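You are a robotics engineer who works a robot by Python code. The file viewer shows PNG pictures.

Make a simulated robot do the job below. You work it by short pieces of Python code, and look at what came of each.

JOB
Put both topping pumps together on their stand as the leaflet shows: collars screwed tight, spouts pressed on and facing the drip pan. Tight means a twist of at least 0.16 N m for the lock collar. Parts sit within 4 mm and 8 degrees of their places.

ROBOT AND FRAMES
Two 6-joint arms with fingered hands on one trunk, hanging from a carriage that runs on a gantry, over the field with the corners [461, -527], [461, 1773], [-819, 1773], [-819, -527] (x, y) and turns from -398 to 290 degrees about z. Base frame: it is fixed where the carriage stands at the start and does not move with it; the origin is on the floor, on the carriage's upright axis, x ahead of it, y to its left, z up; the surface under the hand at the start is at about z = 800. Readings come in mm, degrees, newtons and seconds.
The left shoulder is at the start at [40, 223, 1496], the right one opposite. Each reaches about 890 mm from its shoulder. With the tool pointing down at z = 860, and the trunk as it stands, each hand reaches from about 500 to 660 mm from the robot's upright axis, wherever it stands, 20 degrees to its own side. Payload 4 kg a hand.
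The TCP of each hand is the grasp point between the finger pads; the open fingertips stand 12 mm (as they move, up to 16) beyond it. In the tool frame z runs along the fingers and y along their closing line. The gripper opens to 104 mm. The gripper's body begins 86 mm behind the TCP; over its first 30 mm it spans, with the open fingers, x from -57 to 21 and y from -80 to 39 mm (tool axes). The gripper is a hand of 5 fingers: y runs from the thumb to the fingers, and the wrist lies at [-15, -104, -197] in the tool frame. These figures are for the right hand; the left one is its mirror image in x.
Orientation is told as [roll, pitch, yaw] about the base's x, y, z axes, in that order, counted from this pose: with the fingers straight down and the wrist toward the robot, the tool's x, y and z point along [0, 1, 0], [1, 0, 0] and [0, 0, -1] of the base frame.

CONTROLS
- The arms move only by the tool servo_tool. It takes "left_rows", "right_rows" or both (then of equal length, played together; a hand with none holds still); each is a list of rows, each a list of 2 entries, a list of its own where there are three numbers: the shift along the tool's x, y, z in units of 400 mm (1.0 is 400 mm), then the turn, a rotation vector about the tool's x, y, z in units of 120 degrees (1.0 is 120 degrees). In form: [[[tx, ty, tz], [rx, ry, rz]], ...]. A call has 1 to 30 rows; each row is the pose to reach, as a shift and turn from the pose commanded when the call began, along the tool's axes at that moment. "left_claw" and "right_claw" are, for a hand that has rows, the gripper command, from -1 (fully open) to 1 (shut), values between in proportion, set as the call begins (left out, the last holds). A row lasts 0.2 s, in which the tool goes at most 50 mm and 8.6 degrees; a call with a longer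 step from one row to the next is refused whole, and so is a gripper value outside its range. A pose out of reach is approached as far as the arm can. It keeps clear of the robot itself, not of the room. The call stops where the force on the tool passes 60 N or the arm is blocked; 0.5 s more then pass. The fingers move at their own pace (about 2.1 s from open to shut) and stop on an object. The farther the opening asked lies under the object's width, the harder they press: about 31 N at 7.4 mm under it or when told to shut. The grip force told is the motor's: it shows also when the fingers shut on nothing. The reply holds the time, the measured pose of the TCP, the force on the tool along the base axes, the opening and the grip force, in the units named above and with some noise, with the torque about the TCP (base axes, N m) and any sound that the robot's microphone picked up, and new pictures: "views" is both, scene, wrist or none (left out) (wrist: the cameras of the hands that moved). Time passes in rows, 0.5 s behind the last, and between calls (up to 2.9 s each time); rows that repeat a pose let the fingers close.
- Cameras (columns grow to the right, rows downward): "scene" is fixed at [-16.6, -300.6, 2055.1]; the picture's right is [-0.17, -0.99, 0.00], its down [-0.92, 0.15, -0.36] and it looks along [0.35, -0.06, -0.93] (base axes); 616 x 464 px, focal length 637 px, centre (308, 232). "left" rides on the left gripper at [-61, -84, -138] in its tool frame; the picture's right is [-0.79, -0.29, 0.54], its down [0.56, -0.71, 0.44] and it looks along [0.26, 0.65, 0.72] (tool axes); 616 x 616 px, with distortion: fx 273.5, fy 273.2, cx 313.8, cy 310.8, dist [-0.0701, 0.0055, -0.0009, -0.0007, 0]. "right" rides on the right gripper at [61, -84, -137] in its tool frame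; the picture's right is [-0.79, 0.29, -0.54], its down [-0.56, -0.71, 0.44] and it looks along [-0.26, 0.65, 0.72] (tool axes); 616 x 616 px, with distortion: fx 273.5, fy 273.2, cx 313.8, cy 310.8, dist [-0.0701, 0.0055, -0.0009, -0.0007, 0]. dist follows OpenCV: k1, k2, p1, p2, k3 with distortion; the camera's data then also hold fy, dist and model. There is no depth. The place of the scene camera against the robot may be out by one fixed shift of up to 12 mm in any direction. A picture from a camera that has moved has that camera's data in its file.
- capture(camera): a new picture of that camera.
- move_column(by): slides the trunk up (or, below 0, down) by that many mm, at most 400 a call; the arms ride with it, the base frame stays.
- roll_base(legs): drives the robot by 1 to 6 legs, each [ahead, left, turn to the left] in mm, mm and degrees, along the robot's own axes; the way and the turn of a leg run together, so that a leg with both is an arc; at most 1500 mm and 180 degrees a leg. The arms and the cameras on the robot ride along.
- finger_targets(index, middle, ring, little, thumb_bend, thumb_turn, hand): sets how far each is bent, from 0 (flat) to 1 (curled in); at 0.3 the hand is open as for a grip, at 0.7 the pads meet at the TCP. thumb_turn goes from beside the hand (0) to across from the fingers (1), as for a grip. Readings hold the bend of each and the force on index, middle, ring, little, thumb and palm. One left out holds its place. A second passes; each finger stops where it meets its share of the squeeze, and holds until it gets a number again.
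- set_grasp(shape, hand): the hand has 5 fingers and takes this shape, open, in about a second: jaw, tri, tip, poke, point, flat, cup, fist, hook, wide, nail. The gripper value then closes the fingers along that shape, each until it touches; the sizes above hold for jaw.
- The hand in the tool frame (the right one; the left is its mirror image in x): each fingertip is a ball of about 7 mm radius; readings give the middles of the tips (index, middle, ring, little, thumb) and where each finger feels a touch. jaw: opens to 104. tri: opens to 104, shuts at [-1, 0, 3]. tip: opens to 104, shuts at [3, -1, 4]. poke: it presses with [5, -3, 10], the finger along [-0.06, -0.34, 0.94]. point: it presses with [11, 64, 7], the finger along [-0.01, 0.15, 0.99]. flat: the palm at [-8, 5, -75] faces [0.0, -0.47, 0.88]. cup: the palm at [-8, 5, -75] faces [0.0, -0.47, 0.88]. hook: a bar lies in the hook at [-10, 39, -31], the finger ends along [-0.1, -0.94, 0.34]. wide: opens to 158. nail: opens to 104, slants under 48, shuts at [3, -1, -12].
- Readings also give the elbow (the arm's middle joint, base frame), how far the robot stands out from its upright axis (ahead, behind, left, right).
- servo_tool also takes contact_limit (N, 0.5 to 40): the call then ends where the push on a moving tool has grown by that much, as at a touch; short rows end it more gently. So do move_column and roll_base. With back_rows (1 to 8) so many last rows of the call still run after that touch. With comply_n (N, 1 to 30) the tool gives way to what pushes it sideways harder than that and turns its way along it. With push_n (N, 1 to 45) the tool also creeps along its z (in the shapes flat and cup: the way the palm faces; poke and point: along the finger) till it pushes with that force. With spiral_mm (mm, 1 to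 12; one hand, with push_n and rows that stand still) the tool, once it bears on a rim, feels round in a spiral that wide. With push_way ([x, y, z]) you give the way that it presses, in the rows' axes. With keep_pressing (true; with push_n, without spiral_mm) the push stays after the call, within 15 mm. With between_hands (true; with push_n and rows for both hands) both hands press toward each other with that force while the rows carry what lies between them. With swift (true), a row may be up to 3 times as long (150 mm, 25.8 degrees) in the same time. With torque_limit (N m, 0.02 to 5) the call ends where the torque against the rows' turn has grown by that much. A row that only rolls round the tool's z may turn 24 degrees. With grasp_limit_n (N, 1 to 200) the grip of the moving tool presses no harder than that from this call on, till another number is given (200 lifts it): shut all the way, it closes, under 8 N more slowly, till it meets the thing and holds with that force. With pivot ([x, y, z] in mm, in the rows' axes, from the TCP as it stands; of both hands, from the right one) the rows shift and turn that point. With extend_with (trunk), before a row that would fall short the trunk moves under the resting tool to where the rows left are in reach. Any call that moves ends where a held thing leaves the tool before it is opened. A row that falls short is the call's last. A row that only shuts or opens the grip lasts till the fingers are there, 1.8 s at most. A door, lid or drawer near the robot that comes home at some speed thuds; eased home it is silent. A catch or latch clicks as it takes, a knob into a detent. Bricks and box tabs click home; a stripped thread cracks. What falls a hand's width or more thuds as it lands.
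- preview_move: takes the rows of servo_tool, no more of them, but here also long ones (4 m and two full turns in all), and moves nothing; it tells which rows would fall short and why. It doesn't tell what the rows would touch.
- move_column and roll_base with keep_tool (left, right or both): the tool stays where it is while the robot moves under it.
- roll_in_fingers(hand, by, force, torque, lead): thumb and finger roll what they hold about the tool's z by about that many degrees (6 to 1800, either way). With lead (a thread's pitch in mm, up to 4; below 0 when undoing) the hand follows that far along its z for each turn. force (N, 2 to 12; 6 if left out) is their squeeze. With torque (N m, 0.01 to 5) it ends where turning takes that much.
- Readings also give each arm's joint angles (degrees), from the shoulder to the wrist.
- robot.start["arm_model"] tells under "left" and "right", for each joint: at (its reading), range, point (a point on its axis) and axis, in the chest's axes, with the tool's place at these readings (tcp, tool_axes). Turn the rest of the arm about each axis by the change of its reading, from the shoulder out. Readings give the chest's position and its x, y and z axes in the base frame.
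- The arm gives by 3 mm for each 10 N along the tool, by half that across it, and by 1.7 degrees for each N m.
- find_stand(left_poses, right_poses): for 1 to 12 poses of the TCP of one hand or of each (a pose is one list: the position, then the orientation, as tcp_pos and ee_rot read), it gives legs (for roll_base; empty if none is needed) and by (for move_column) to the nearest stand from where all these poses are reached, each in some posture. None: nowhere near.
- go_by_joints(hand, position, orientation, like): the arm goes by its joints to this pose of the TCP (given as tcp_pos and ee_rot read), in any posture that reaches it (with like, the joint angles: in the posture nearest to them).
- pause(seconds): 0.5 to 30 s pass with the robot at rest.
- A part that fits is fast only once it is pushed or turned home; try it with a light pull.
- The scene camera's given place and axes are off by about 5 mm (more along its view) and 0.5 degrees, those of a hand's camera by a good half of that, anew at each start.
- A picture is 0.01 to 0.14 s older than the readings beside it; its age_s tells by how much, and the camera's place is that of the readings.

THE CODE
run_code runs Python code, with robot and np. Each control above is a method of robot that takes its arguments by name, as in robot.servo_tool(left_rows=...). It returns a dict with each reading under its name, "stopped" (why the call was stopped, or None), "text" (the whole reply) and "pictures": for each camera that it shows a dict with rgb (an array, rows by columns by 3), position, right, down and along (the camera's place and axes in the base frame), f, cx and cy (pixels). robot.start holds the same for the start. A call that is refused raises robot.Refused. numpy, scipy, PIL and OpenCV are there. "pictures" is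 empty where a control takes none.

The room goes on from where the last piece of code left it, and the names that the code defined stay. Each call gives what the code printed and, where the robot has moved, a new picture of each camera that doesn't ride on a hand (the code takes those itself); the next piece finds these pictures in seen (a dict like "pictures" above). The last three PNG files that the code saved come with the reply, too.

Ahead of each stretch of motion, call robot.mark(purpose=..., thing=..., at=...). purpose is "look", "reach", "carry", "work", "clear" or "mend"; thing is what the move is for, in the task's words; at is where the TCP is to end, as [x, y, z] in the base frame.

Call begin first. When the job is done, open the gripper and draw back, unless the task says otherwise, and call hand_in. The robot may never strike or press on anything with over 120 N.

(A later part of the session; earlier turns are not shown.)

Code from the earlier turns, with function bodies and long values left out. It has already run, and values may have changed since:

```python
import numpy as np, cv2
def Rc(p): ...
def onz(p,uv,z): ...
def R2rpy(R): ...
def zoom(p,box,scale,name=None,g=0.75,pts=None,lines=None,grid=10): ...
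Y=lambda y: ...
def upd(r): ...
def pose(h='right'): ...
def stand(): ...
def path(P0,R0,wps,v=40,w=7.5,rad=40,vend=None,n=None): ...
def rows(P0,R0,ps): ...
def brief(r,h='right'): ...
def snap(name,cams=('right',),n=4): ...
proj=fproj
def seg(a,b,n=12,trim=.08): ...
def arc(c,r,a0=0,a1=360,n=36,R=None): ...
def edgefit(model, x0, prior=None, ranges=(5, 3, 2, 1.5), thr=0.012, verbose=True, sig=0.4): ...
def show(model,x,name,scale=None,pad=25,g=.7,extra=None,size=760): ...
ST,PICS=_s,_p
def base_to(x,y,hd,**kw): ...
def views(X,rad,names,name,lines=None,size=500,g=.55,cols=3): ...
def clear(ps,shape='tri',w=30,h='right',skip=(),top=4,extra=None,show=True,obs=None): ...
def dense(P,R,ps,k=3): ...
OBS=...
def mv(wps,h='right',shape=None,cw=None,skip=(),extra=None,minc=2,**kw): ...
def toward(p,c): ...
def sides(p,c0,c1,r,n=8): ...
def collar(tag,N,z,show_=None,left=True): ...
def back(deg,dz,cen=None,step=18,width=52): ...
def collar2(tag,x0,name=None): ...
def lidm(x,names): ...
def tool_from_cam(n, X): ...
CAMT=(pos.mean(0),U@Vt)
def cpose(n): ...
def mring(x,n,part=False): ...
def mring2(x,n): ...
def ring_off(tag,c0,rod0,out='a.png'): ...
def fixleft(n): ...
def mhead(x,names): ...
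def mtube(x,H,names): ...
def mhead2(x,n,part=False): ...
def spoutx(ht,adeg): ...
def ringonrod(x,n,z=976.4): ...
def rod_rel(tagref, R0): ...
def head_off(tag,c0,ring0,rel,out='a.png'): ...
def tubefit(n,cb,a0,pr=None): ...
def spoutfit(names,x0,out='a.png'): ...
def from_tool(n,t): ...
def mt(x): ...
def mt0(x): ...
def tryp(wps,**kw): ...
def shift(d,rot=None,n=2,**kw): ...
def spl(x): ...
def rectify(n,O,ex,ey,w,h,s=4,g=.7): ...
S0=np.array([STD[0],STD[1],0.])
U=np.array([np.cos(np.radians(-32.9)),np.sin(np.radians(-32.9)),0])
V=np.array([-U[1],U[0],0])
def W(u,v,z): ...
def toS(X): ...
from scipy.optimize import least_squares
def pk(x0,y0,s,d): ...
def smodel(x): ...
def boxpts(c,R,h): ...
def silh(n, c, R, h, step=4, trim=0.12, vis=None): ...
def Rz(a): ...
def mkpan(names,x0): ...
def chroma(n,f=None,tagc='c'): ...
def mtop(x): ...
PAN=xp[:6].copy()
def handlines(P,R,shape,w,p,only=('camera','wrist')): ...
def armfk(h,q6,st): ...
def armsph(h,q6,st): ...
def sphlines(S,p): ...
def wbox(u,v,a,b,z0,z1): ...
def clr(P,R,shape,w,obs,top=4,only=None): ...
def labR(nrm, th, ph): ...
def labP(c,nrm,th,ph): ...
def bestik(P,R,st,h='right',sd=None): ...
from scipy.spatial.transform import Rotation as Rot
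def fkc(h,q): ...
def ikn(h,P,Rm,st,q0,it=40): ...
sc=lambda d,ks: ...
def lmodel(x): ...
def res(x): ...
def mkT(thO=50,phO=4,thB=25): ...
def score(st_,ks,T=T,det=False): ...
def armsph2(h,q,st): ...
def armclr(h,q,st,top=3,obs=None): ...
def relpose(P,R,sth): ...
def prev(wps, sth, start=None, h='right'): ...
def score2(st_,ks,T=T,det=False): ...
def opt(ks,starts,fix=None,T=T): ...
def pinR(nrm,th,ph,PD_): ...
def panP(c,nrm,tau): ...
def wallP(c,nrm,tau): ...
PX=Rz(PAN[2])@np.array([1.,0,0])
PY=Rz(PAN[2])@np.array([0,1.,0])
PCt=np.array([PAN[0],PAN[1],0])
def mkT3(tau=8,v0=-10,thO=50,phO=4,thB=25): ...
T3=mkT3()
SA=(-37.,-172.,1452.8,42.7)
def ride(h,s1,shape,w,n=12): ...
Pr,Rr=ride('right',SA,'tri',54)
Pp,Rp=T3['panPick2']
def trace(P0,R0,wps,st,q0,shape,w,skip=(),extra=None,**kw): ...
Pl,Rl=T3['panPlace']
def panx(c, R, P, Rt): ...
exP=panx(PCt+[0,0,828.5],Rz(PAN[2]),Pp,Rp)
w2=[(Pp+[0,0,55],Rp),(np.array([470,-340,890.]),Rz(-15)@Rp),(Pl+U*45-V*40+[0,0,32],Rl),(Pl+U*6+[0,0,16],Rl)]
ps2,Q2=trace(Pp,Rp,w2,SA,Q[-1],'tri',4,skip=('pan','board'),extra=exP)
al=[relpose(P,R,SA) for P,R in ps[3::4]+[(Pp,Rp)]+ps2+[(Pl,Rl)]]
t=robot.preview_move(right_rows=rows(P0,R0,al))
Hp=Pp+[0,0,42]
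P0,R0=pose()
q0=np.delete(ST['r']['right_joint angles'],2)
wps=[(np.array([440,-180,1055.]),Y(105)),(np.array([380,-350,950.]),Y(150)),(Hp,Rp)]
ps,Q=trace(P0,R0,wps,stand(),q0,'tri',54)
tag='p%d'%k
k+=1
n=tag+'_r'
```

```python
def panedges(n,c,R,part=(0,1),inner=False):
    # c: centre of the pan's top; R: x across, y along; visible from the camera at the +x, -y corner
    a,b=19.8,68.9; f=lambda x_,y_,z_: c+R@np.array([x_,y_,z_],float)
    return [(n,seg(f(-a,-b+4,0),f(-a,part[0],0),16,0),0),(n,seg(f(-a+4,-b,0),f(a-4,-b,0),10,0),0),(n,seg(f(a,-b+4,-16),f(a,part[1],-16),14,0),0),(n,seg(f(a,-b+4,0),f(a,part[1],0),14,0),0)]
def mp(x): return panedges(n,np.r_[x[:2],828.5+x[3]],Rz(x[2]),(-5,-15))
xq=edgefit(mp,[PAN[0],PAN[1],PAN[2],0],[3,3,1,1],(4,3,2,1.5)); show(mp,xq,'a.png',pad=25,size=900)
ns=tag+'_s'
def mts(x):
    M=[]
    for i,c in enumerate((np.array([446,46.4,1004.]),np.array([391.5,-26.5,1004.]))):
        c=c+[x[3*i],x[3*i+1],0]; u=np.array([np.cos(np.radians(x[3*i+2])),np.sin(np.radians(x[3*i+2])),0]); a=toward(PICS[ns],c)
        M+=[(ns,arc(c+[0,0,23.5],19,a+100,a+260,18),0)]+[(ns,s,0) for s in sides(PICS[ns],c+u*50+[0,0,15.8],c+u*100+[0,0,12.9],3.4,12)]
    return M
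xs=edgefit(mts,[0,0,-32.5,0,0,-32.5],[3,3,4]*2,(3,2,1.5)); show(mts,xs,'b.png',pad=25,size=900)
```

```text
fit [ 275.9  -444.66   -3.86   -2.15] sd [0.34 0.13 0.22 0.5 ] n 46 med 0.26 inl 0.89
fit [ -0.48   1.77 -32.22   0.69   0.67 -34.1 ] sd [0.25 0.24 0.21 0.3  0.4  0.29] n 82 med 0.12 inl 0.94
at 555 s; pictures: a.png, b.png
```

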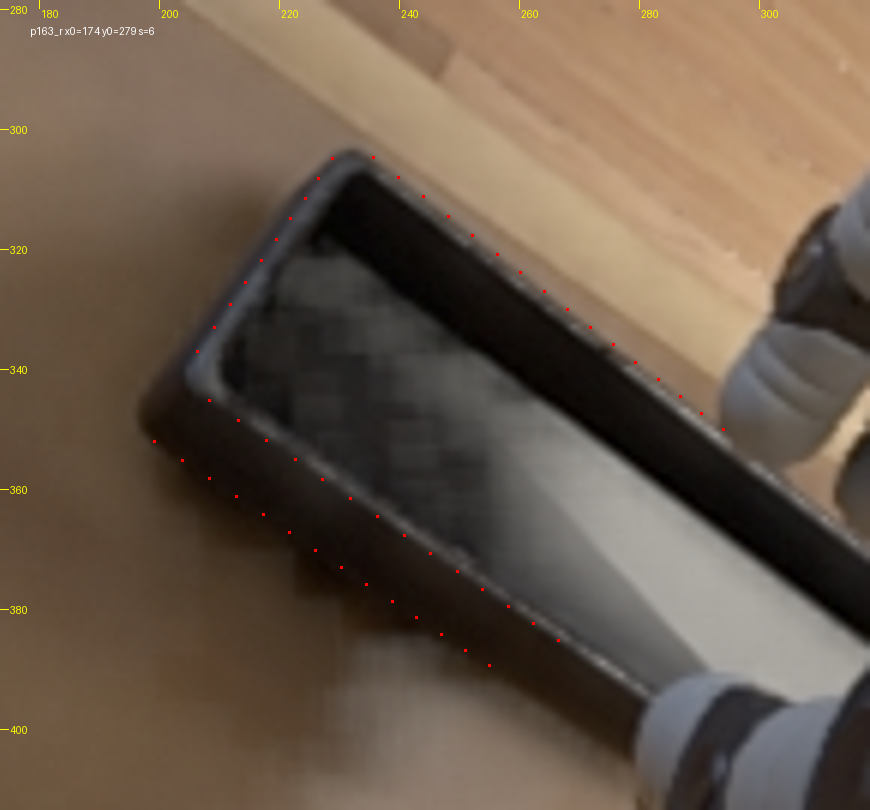

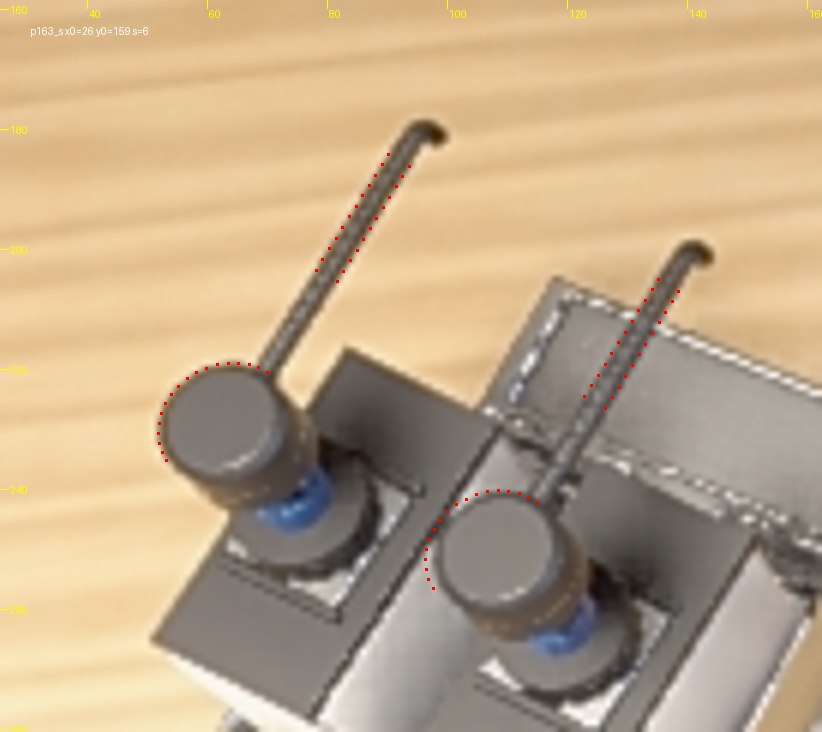

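```python
nc=chroma(n)
def mp2(x): 
    M=panedges(nc,np.r_[x[:2],828.5+x[3]],Rz(x[2]),(-5,-15)); return [M[0],M[1],M[3]]
xq=edgefit(mp2,[PAN[0],PAN[1]+1,PAN[2],0],[3,3,.3,.7],(4,3,2,1.5)); show(lambda x:mp2(x)+mp(x),xq,'a.png',pad=25,size=600)
print(tool_from_cam(n,np.r_[xq[:2],828.5]))
```

```text
fit [ 277.47 -445.66   -4.27   -1.24] sd [0.47 0.15 0.21 0.61] n 31 med 0.14 inl 0.84
[-6.1 16.5 41. ]
at 555 s; pictures: a.png
```

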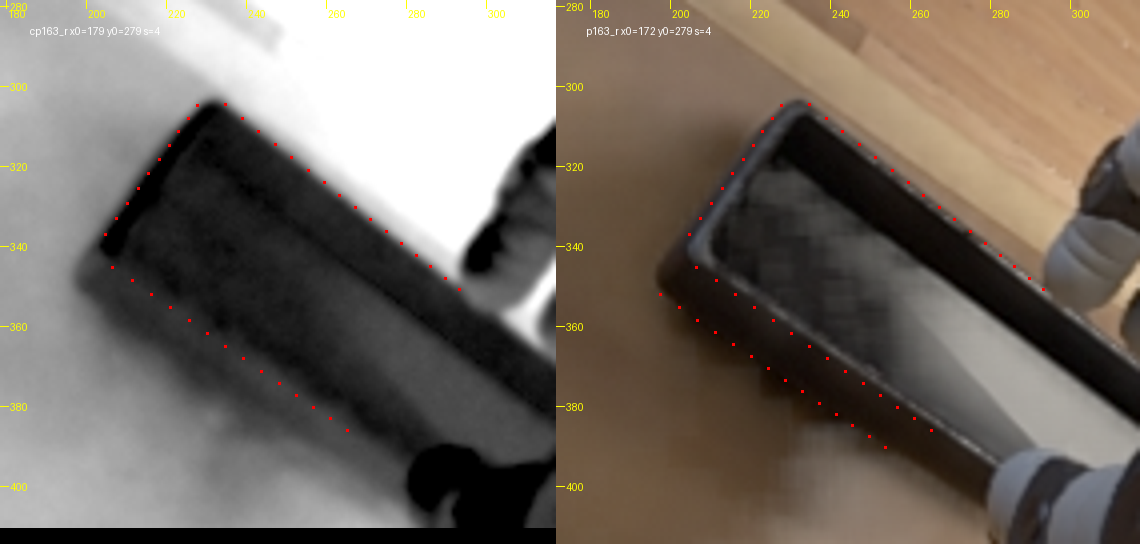

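```python
PCt=np.array([276.8,-445.6,0]); 
Pg,Rg=wallP(PCt+PX*17.8-PY*10+[0,0,823.8],PY,8)
P0,R0=pose(); print(Pg-P0)
robot.mark(purpose='reach',thing='drip pan',at=[float(v) for v in Pg])
d=Pg-P0
pts=[np.r_[d[:2],d[2]*f] for f in (.2,.4,.6,.78,.9,1)]
r=upd(robot.servo_tool(right_rows=[[list(R0.T@np.array(p)/400),[0,0,0]] for p in pts],contact_limit=2.5)); brief(r)
tag='p%d'%k; snap(tag,('right',)); k+=1; n=tag+'_r'
print(ST['r']['right_fingertips'])
def mp3(x,n_=None):
    n_=n_ or n; c=np.r_[x[:2],x[3]]; R=Rz(x[2]); a,b=x[4]/2,68.9; f=lambda x_,y_,z_: c+R@np.array([x_,y_,z_],float)
    return [(n_,seg(f(-a,-b+4,0),f(-a,-25,0),16,0),0),(n_,seg(f(-a+4,-b,0),f(a-4,-b,0),10,0),0),(n_,seg(f(a,-b+4,-15.5),f(a,-22,-15.5),14,0),0),(n_,seg(f(a-2.5,-b+5,0),f(a-2.5,-22,0),14,0),0)]
x0=np.r_[PCt[:2],-4,828,38.5]; show(mp3,x0,'a.png',pad=45,size=1100,g=.55)
```

```text
[ -1.7  -0.6 -41.5]
t=557.5 right pos [295.1, -459.9, 828.4] rot [-7.9, -2.5, 176.4] F [0.4, -0.3, 1.5] T [0.0, 0.01, 0.03] w 24.7 g 0.1 ff [0.1, 1.3, 0.1, 0.0, 0.0, 0.1]
   STOPPED: stopped in row 6 (right hand): the force on the tool changed by as much as was asked; the commanded pose now lies on the row's line, as far along as the tool got
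   right_touch : [None, [-8.4, 35.3, 2.3], None, None, None]
   right joints allow a turn about the tool's z of : [100.0, -40.0]
   stopped in row 6 (right hand) : the force on the tool changed by as much as was asked; the commanded pose now lies on the row's line, as far along as the tool got
[[6.5, 19.0, 4.1], [-9.9, 19.4, 4.1], [-26.0, -6.1, -54.2], [-42.4, -10.0, -62.0], [0.0, -19.8, 3.0]]
at 557 s; pictures: scene, a.png
```

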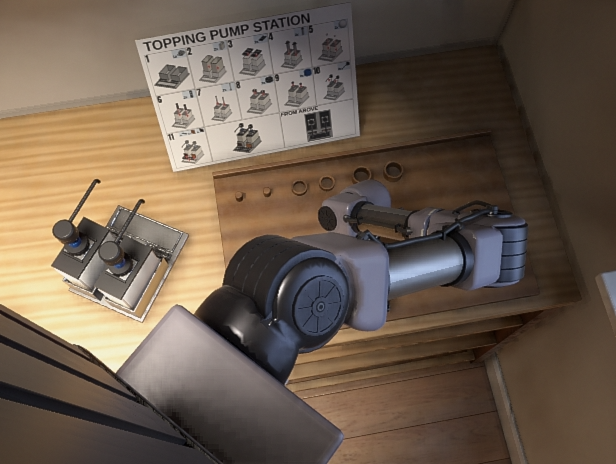

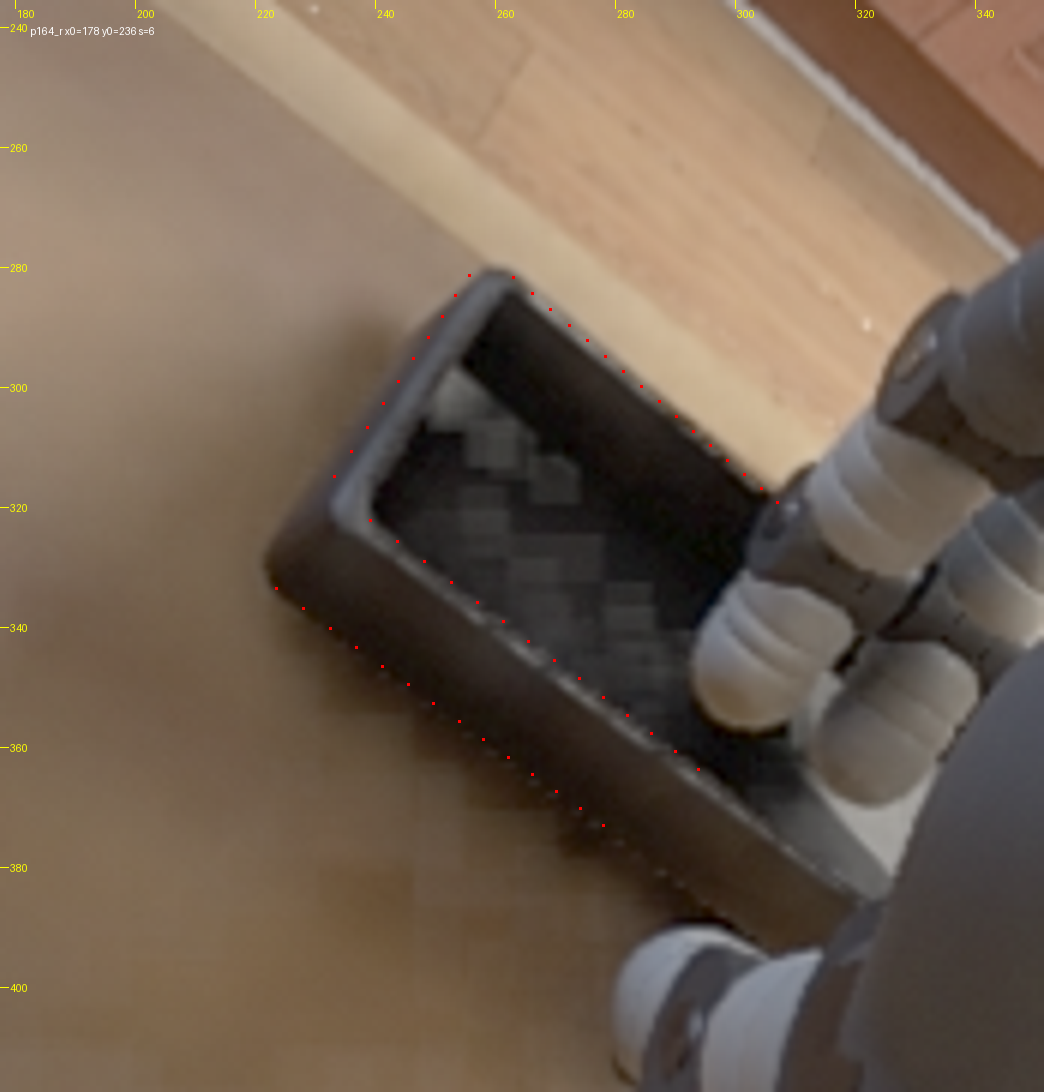

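```python
P0,R0=pose()
rws=[[list(R0.T@np.array([0,0,-dz])/400),[0,0,0]] for dz in (0,.5,1.1,1.1,1.1)]
r=upd(robot.servo_tool(right_rows=rws,right_claw=1.0,grasp_limit_n=22)); brief(r)
tag='p%d'%k; snap(tag,('right',)); k+=1; n=tag+'_r'
print(ST['r']['right_fingertips'])
show(mp3,x0,'a.png',pad=45,size=1100,g=.55)
```

```text
t=560.1 right pos [292.6, -459.0, 828.8] rot [-7.8, -2.5, 176.4] F [0.7, -0.2, 0.8] T [-0.01, 0.03, 0.06] w 0.0 g 21.9 ff [12.3, 10.7, 0.0, 0.0, 20.4, 0.0]
   left_mean force : [0.0, 0.2, 0.18]
   right_mean force : [0.39, -0.3, 1.24]
   right_touch : [[7.1, 0.8, 4.8], [-10.7, -1.5, 3.7], None, None, [-0.2, -3.0, 2.2]]
   right joints allow a turn about the tool's z of : [100.0, -40.0]
[[5.9, 4.6, 3.6], [-10.2, 2.5, 3.5], [-27.2, -6.0, -65.1], [-41.3, -7.3, -68.1], [-0.6, -7.3, 2.5]]
at 560 s; pictures: scene, a.png
```

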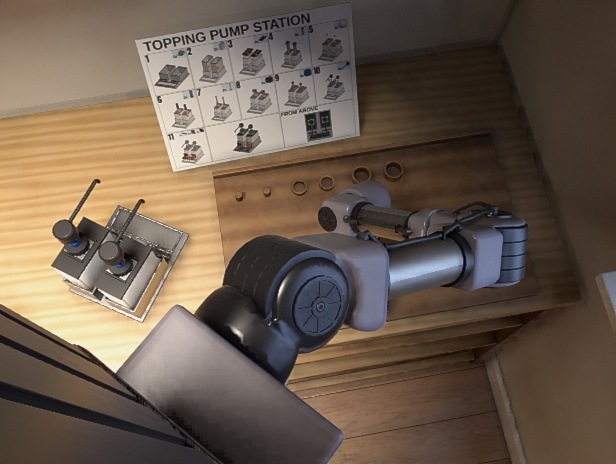

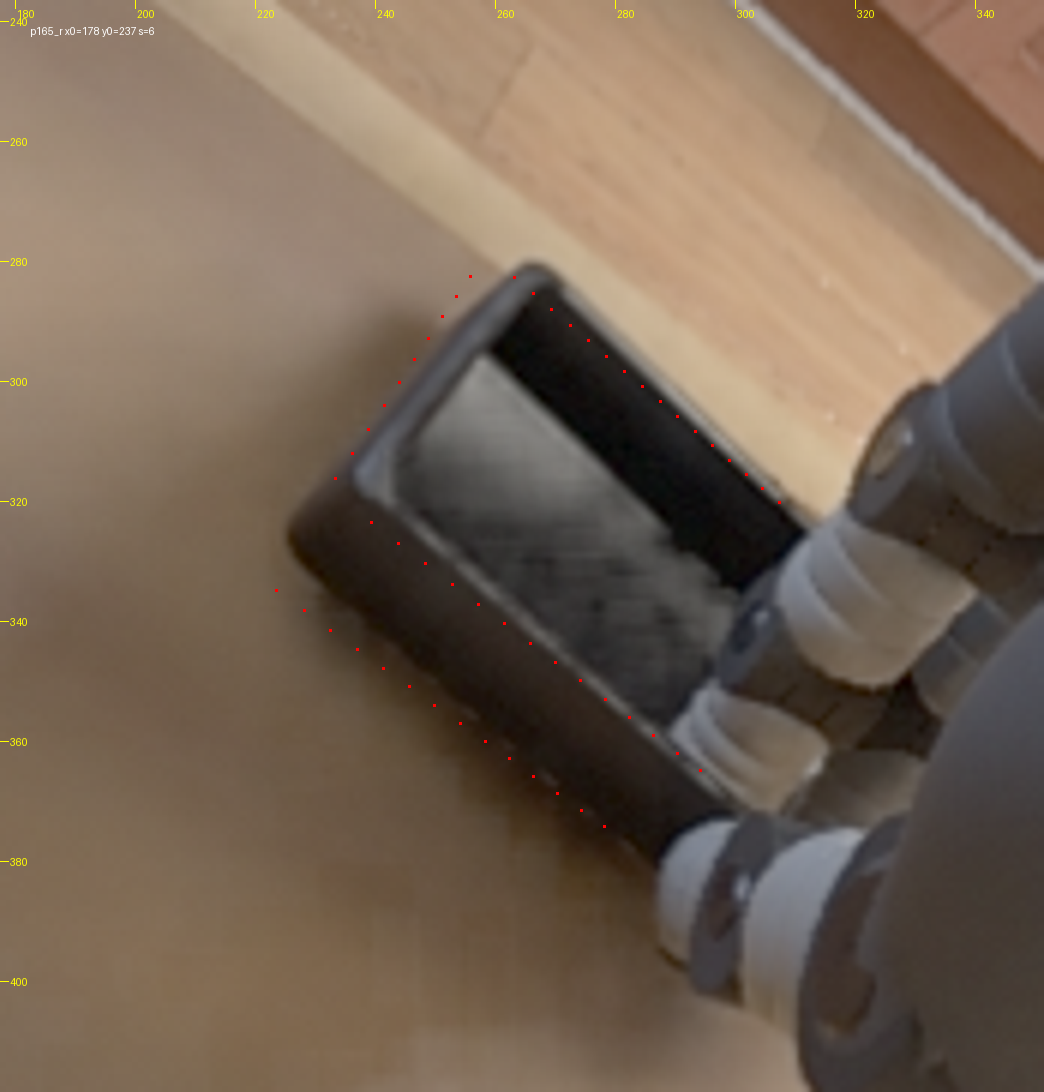

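```python
def panM(n_,c,R,Wd=38.6,Hh=15.6,t=2.5,ends=(-24,-14,-16,-26)):
    a,b=Wd/2,68.9; f=lambda x_,y_,z_: c+R@np.array([x_,y_,z_],float)
    return [(n_,seg(f(-a+.4,-b+4,-.3),f(-a+.4,ends[0],-.3),14,0),0),      # far rim, outer
            (n_,seg(f(-a+t,-b+t+3,-Hh+t),f(-a+t,ends[3],-Hh+t),12,0),0),   # far wall meets floor
            (n_,seg(f(a,-b+4,-Hh),f(a,ends[1]-6,-Hh),14,0),0),             # near wall, foot
            (n_,seg(f(a-t,-b+5,0),f(a-t,ends[2]-6,0),14,0),0),             # near rim, inner
            (n_,seg(f(-a+t+2,-b+t,0),f(a-t-2,-b+t,0),10,0),0)]             # end rim, inner
def both(x):
    return panM('p164_r',np.r_[x[0:2],x[2]],Rz(x[3]),x[8],x[9],x[10])+panM('p165_r',np.r_[x[4:6],x[6]],Rz(x[7]),x[8],x[9],x[10])
x0=np.r_[276.6,-445,828,-4,275.5,-446.5,829,-9.5,38.6,15.6,2.5]
xb=edgefit(both,x0,[2,2,1.5,.4,2,2,1.5,3,.8,.8,.5],(4,3,2,1.5)); show(both,xb,'a.png',pad=20,size=750,g=.5)
```

```text
fit [ 279.17 -444.83  830.91   -3.6   272.31 -445.91  825.43   -8.39   37.25   15.66    2.48] sd [0.7  0.28 0.89 0.18 0.81 0.31 0.92 0.33 0.29 0.25 0.18] n 89 med 0.19 inl 0.88
at 560 s; pictures: a.png
```

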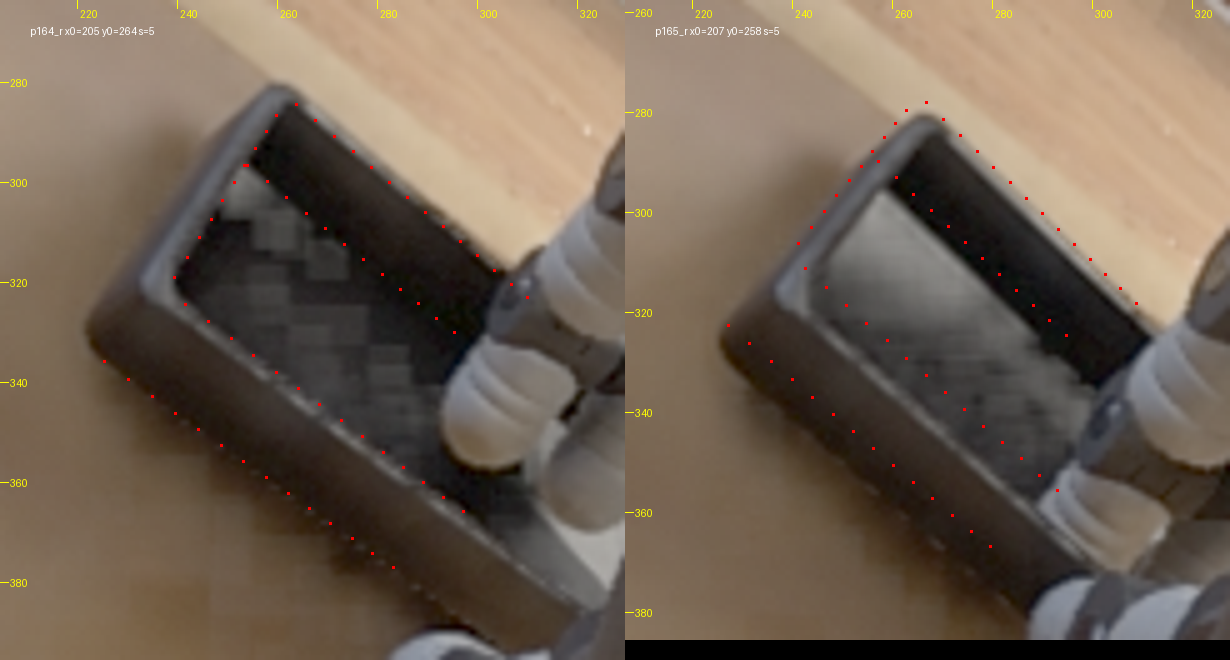

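```python
def toolpose(n_):
    p=PICS[n_]; R=Rc(p).T@CAMT[1]; return p['position']-R@CAMT[0],R
PW,PH,PT=37.8,15.7,2.5
R_pan0=Rg.T@Rz(PAN[2])          # pan axes in the tool frame at the nominal grip
def pan_in_tool(x):
    R=R_pan0@Rot.from_euler('xyz',x[:3],degrees=True).as_matrix()
    return np.array([-1.2,-1.9+x[5],3.0])-R@np.array([PW/2-PT/2,x[3],-x[4]]),R
def panW(n_,x):
    P,R=toolpose(n_); c,Rp_=pan_in_tool(x); return P+R@c,R@Rp_
P_,R_=toolpose('p164_r'); print('pinch in pan frame before closing',Rz(xb[3]).T@(P_+R_@[-1.2,-1.9,3]-xb[:3]))
mm=lambda x:panM(n,*panW(n,x),PW,PH,PT,ends=(-26,-16,-18,-28))
for x0 in ([0,0,-6.5,-13,4,0],):
    xa=edgefit(mm,x0,[1.5,2,3,1.5,1.,.7],(3,2,1.5))
show(mm,xa,'a.png',pad=20,size=750,g=.5)
```

```text
pinch in pan frame before closing [ 17.4 -11.4  -5. ]
fit [  0.17  -0.42  -4.88 -11.67   3.29  -0.1 ] sd [0.58 0.23 0.41 0.15 0.49 0.34] n 60 med 0.12 inl 1.00
at 560 s; pictures: a.png
```

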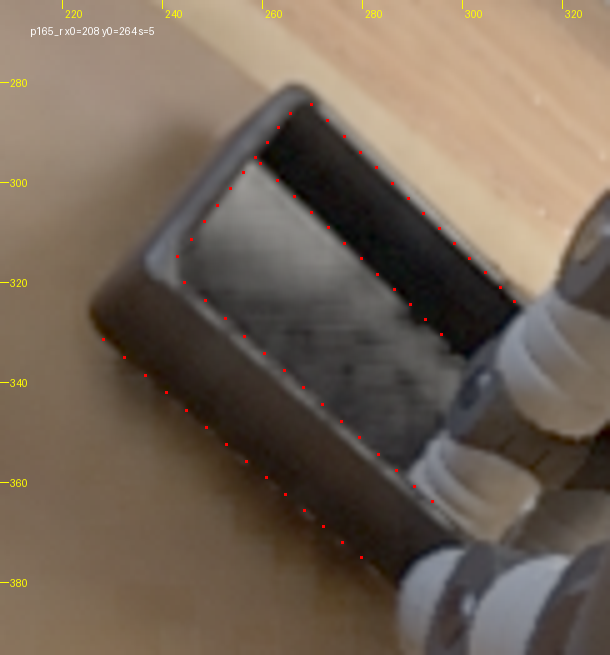

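```python
def tool_for(cW,RW,cT,RT_): R=RW@RT_.T; return np.array(cW)-R@cT,R
cT,RpT=pan_in_tool(xa); RS=Rz(-32.9)
P0,R0=pose(); q0=np.delete(ST['r']['right_joint angles'],2)
exP=[(cT+RpT@[a,b,z_],3,'pan') for a in (-16,16) for b in np.linspace(-66,66,12) for z_ in (-3,-13)]
Ph,Rh=tool_for(W(112,0,846),RS,cT,RpT); print(Ph,R2rpy(Rh))
w2=[(P0+[0,0,78],R0),(np.array([470,-340,908.]),Rz(-13)@R0),(Ph+U*40-V*45+[0,0,22],Rh),(Ph+[0,0,8],Rh),(Ph,Rh)]
OBS.pop('pan',None)
ps2,Q2=trace(P0,R0,w2,stand(),q0,'tri',2,skip=('board',),extra=exP,v=36)
print([(p[0]-P0).round().tolist() for p in ps2[:4]])
robot.mark(purpose='carry',thing='drip pan',at=[float(v) for v in Ph])
r=mv(w2,extra=exP,skip=('board',),v=36,cw=2)
tag='p%d'%k; snap(tag,('right','left','scene')); k+=1; n=tag+'_r'
print(ST['r']['right_fingertips'])
show(mm,xa,'a.png',pad=130,size=1200,g=.55)
views(W(111,0,830),110,[tag+'_l',tag+'_s'],'b.png',size=600)
```

```text
[518.  -70.  845.6] [ -7.9  -2.7 152.3]
rows 18 err 0.0 qmin [ -58.   14.   44.   50. -100. -144.] qmax [  30.   71.  110.   99.  -58. -122.] dq 11.0 arm (55, 'tipL', 'wristbody')
clear [(12.5, 'slotF', 'pan', 53), (12.5, 'slotN', 'pan', 53), (13.0, 'rimF', 'pan', 53), (13.2, 'rimL', 'pan', 53)]
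[[0.0, 0.0, 16.0], [1.0, 1.0, 50.0], [12.0, 8.0, 72.0], [37.0, 25.0, 78.0]]
chk right rows 18 err 0.0 margin (8, 2) qend [  30.3   13.8   44.4   49.8  -91.5 -126.6] elbow ymin -610.0 xmax 344.0 zmin 1161.0
clear [(12.5, 'slotF', 'pan', 53), (12.5, 'slotN', 'pan', 53), (13.0, 'rimF', 'pan', 53), (13.2, 'rimL', 'pan', 53)]
t=564.2 right pos [518.1, -71.1, 846.8] rot [-8.0, -2.8, 152.4] F [0.0, 0.7, -0.6] T [0.01, 0.0, 0.0] w 0.0 g 22.0 ff [10.3, 9.5, 0.0, 0.0, 19.9, 0.1]
   right_touch : [[5.7, 0.7, 3.4], [-9.0, -0.5, 3.0], None, None, [0.5, -3.1, 1.7]]
   right joints allow a turn about the tool's z of : [280.0, -40.0]
[[5.9, 4.6, 3.6], [-10.2, 2.5, 3.5], [-27.0, -4.0, -66.2], [-41.9, -7.2, -69.1], [-0.2, -7.2, 2.2]]
at 564 s; pictures: scene, a.png, b.png
```

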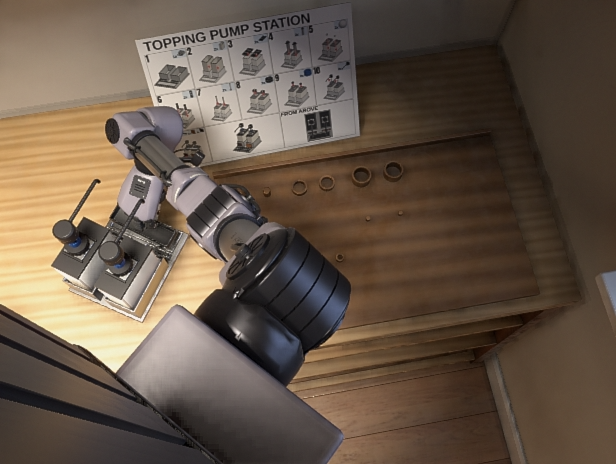

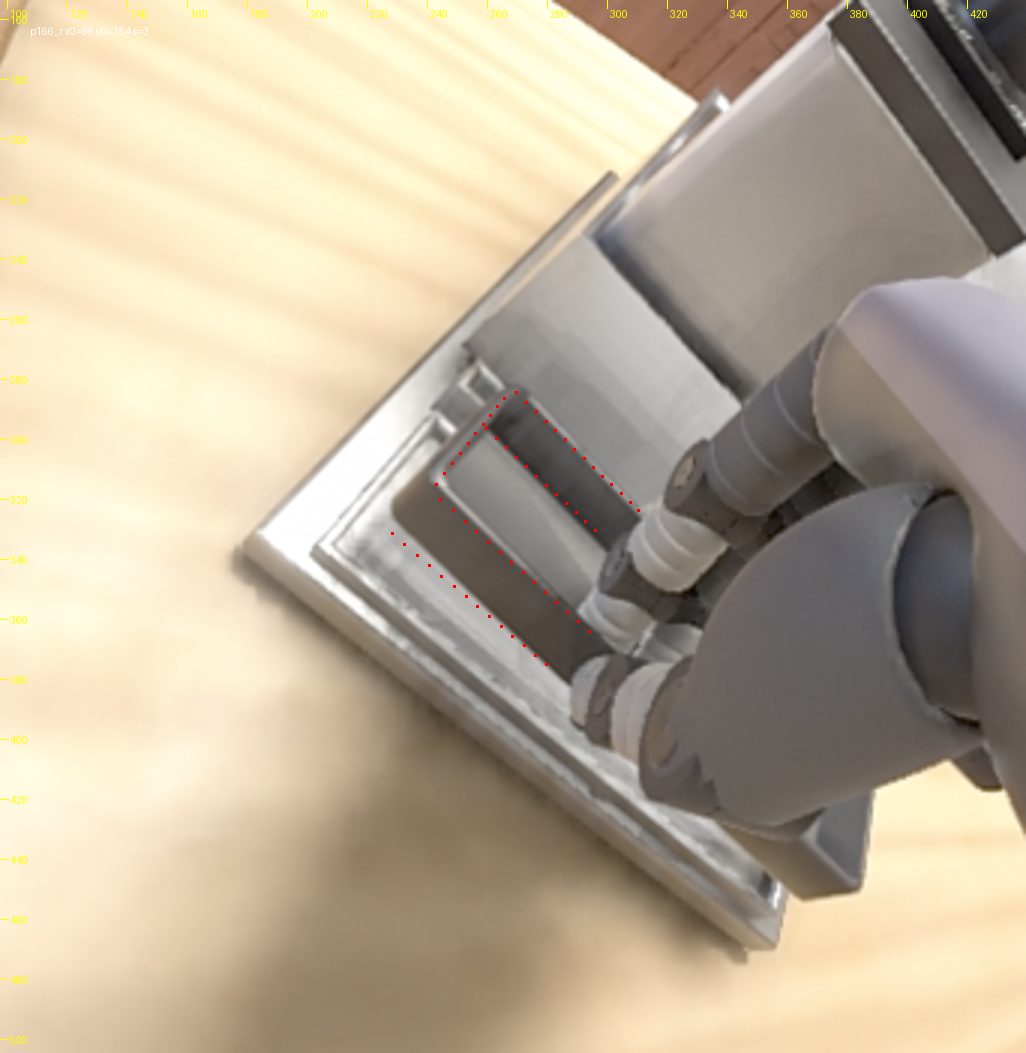

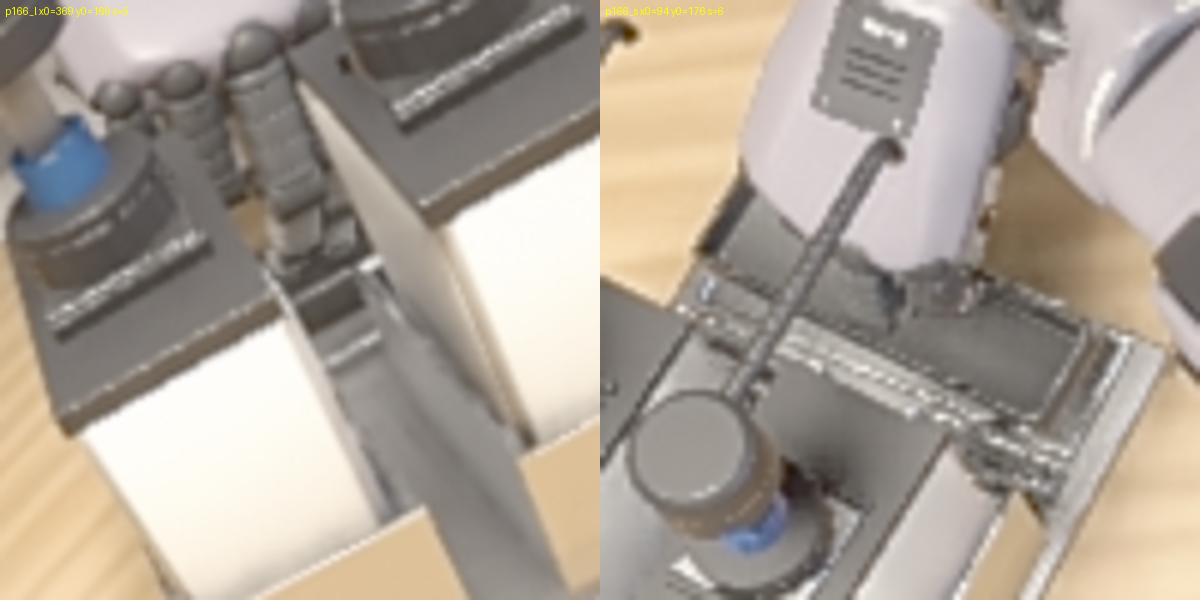

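```python
zoom(PICS[n],(170,255,310,385),8,name='a.png',g=.9,grid=10)
zoom(PICS[n],(300,395,400,485),10,name='b.png',g=.8,grid=10)
zoom(PICS[tag+'_s'],(100,195,195,285),11,name='c.png',g=.7,grid=10)
```

```text
at 564 s; pictures: a.png, b.png, c.png
```

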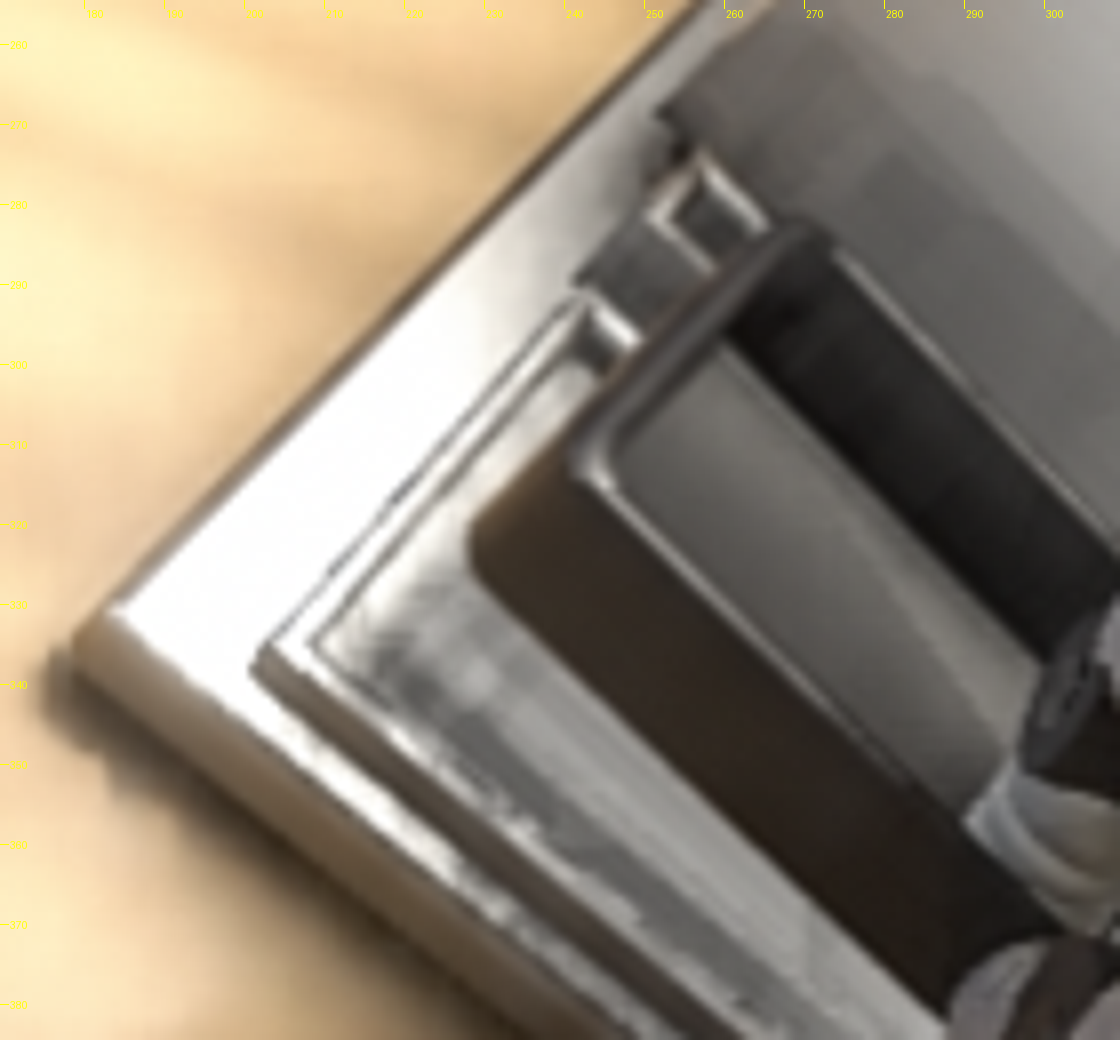

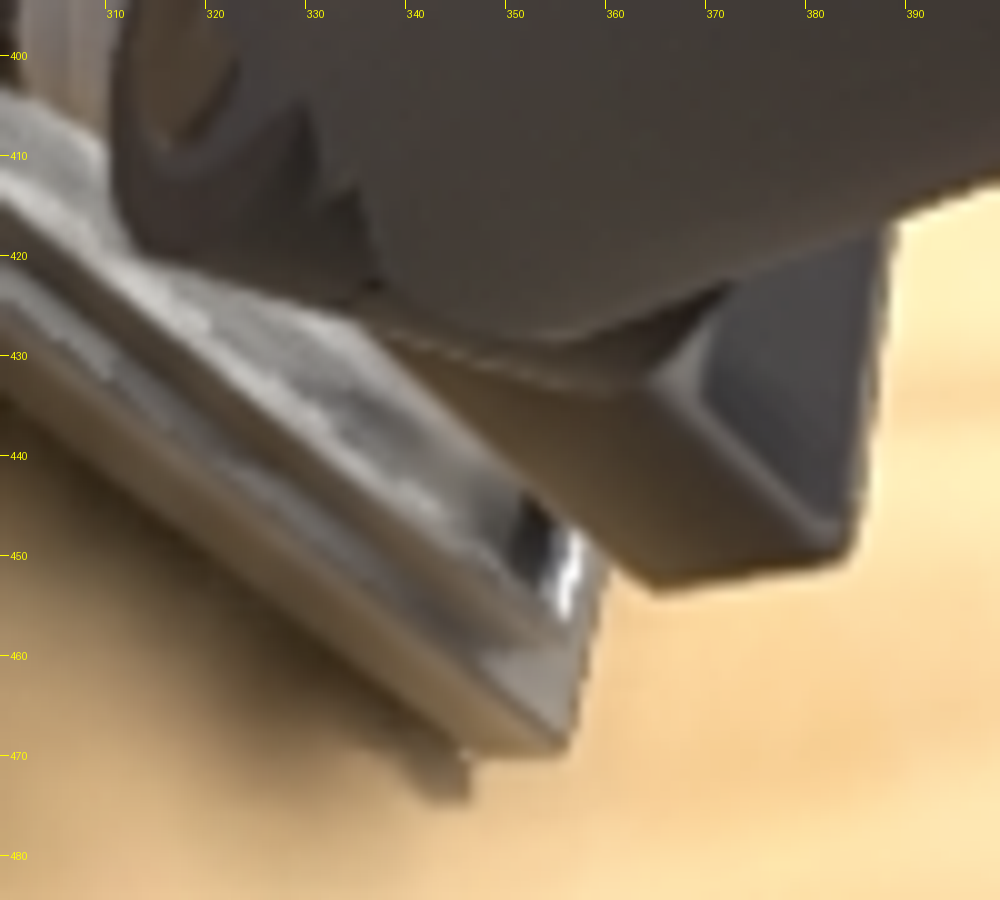

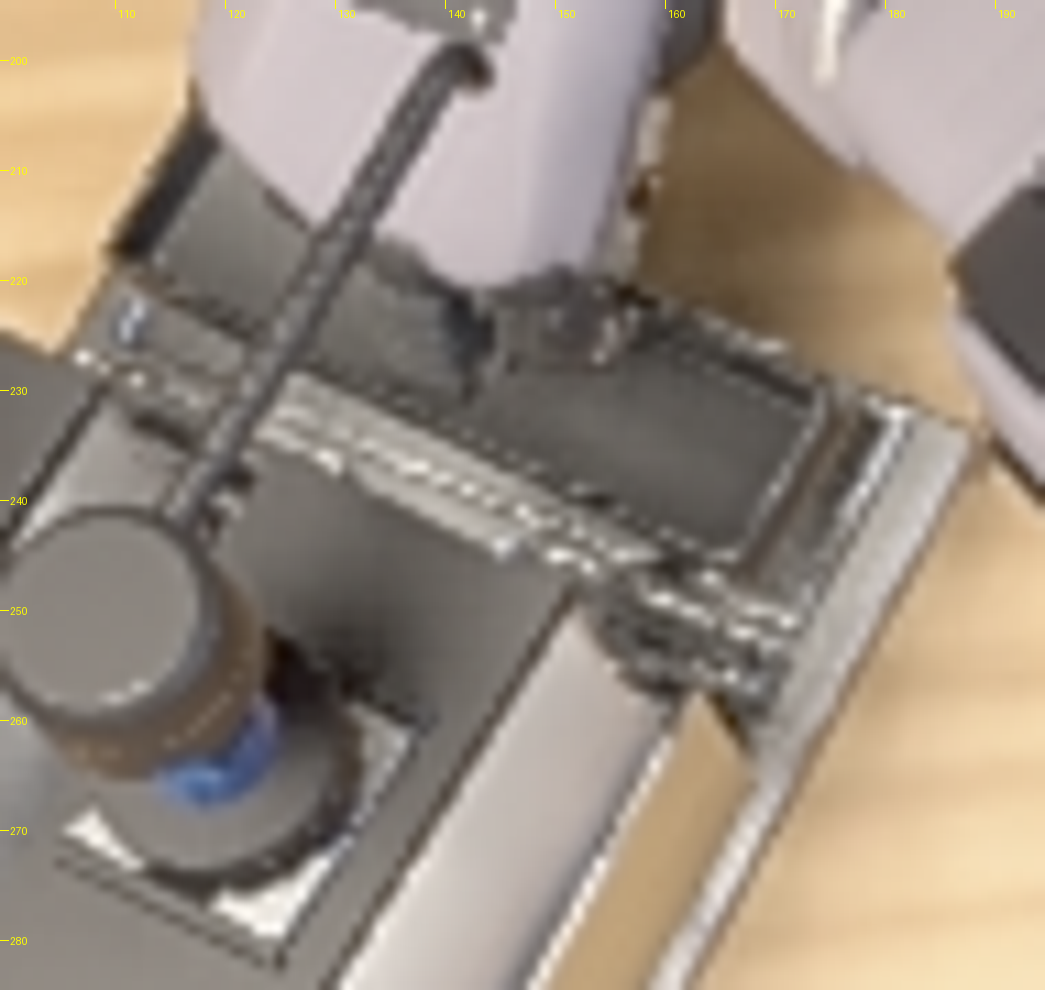

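```python
A_=pk(170,255,8,{(59.25,-80.2,812.1):(655,113),(72,-75.1,824.8):(700,153),(82.8,-75.1,824.8):(645,215),(82.8,-75.1,812.1):(572,280),(87.3,-74,817.8):(585,293),(135.4,-74,817.8):(272,642),(135.4,-74,812.1):(250,672),(137.6,-85.1,812.1):(105,610),(137.6,-85.1,803.8):(68,657)})
A_.update(pk(300,395,10,{(137.6,85.1,812.1):(570,745),(137.6,85.1,803.8):(470,757),(135.4,74,817.8):(573,632)})); A_[(59.25,-80.2,864.2)]=(292.2,232.8)
def Wd_(q,x): return S0+Rz(-32.9+x[3])@(np.array(q,float)-[111,0,0])+U*111+U*x[0]+V*x[1]+[0,0,x[2]]
def fitstand(n_,A_,pz=1.2):
    f=lambda x:np.r_[np.concatenate([(proj(PICS[n_],Wd_(q,x))-b)/.6 for q,b in A_.items()]),x[2]/pz,x[3]/.4]
    s=least_squares(f,np.zeros(4),loss='soft_l1'); print('stand',s.x.round(2),{q:(proj(PICS[n_],Wd_(q,s.x))-b).round(1).tolist() for q,b in A_.items()}); return s.x
xs=fitstand(n,A_)
def inS(X,x): return Rz(-32.9+x[3]).T@(np.array(X)-Wd_((0,0,0),x))
for nm_,uv,z_ in (('rec inner bn',(592,312),817.8),('rec inner fn',(308,646),817.8),('slot inner b',(703,177),824.8),('slot inner f',(668,218),824.8)):
    print(nm_,inS(onz(PICS[n],(170+uv[0]/8-.5,255+uv[1]/8-.5),z_+xs[2]),xs))
def panM2(n_,c,R,Wd=PW,Hh=PH,t=PT,L=137.8):
    a,b=Wd/2,L/2; f=lambda x_,y_,z_: c+R@np.array([x_,y_,z_],float)
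    M=[(n_,seg(f(-a+t,-b+t+3,-Hh+t),f(-a+t,-26,-Hh+t),12,0),0),(n_,seg(f(a,-b+4,-Hh),f(a,-20,-Hh),14,0),0),(n_,seg(f(-a+t+2,-b+t,0),f(a-t-2,-b+t,0),10,0),0),
       (n_,seg(f(-a+t,-b+6,0),f(-a+t,-26,0),12,0),0),(n_,seg(f(a,-b,-Hh+3),f(a,-b,-4),4,0),0),
       (n_,seg(f(a,36,-Hh),f(a,b-4,-Hh),10,0),0),(n_,seg(f(a,b,-Hh+2),f(a,b,-2),8,0),0),(n_,seg(f(a-3,b,0),f(-8,b,0),8,0),0)]
    return M
mm2=lambda x:panM2(n,*panW(n,x))
B_={**pk(170,255,8,{(1,-1,-1):(463,548),(1,-1,0):(562,462),(-1,-1,0):(797,205)}),**pk(300,395,10,{(1,1,-1):(655,599),(1,1,0):(858,562)})}
def f(x):
    c,R=panW(n,x); return np.r_[np.concatenate([(proj(PICS[n],c+R@(np.array(q)*[PW/2,68.9,PH]))-b)/.7 for q,b in B_.items()]),(x-xa)/[3,5,5,1.5,1,.7]]
s_=least_squares(f,xa); print(s_.x.round(2),s_.fun[:10].round(1))
xa2=edgefit(mm2,s_.x,[1.5,3,2,1.5,1.,.7],(2,1.5))
show(mm2,xa2,'a.png',pad=15,size=1100,g=.8)
c,R=panW(n,xa2); print('pan top centre',inS(c,xs),'rot',Rot.from_matrix(Rz(-32.9+xs[3]).T@R).as_euler('xyz',degrees=True))
for sa in (-1,1):
    for sb in (-1,1): print(inS(c+R@[sa*PW/2,sb*68.9,-PH],xs))
```

```text
stand [ 0.6  1.4 -0.1 -0.3] {(59.25, -80.2, 812.1): [-0.0, 0.1], (72, -75.1, 824.8): [-0.3, 0.5], (82.8, -75.1, 824.8): [-0.4, 0.6], (82.8, -75.1, 812.1): [0.2, 0.1], (87.3, -74, 817.8): [0.3, -0.4], (135.4, -74, 817.8): [-0.2, 1.0], (135.4, -74, 812.1): [-1.0, 0.2], (137.6, -85.1, 812.1): [0.7, -1.4], (137.6, -85.1, 803.8): [0.9, -2.8], (137.6, 85.1, 812.1): [1.4, 0.1], (137.6, 85.1, 803.8): [3.7, -1.0], (135.4, 74, 817.8): [-1.4, 1.7], (59.25, -80.2, 864.2): [-1.9, -0.6]}
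rec inner bn [ 88.8 -72.4 817.8]
rec inner fn [133.1 -72.1 817.8]
slot inner b [ 73.4 -73.5 824.8]
slot inner f [ 80.3 -73.4 824.8]
[  0.   -4.7  -8.2 -11.8   3.9   0.3] [-1.3  0.3  0.6 -0.3  0.4  0.2  1.8 -0.6 -1.7  0.7]
fit [  1.25  -5.15  -9.21 -10.66   3.86  -0.3 ] sd [0.31 0.38 0.24 0.11 0.54 0.35] n 58 med 0.09 inl 0.95
pan top centre [112.2  -0.9 847.5] rot [ 1.3 -4.7 -4. ]
[ 90.  -68.1 828.8]
[ 99.4  69.4 831.9]
[127.6 -70.7 831.9]
[137.   66.7 835. ]
at 564 s; pictures: a.png
```

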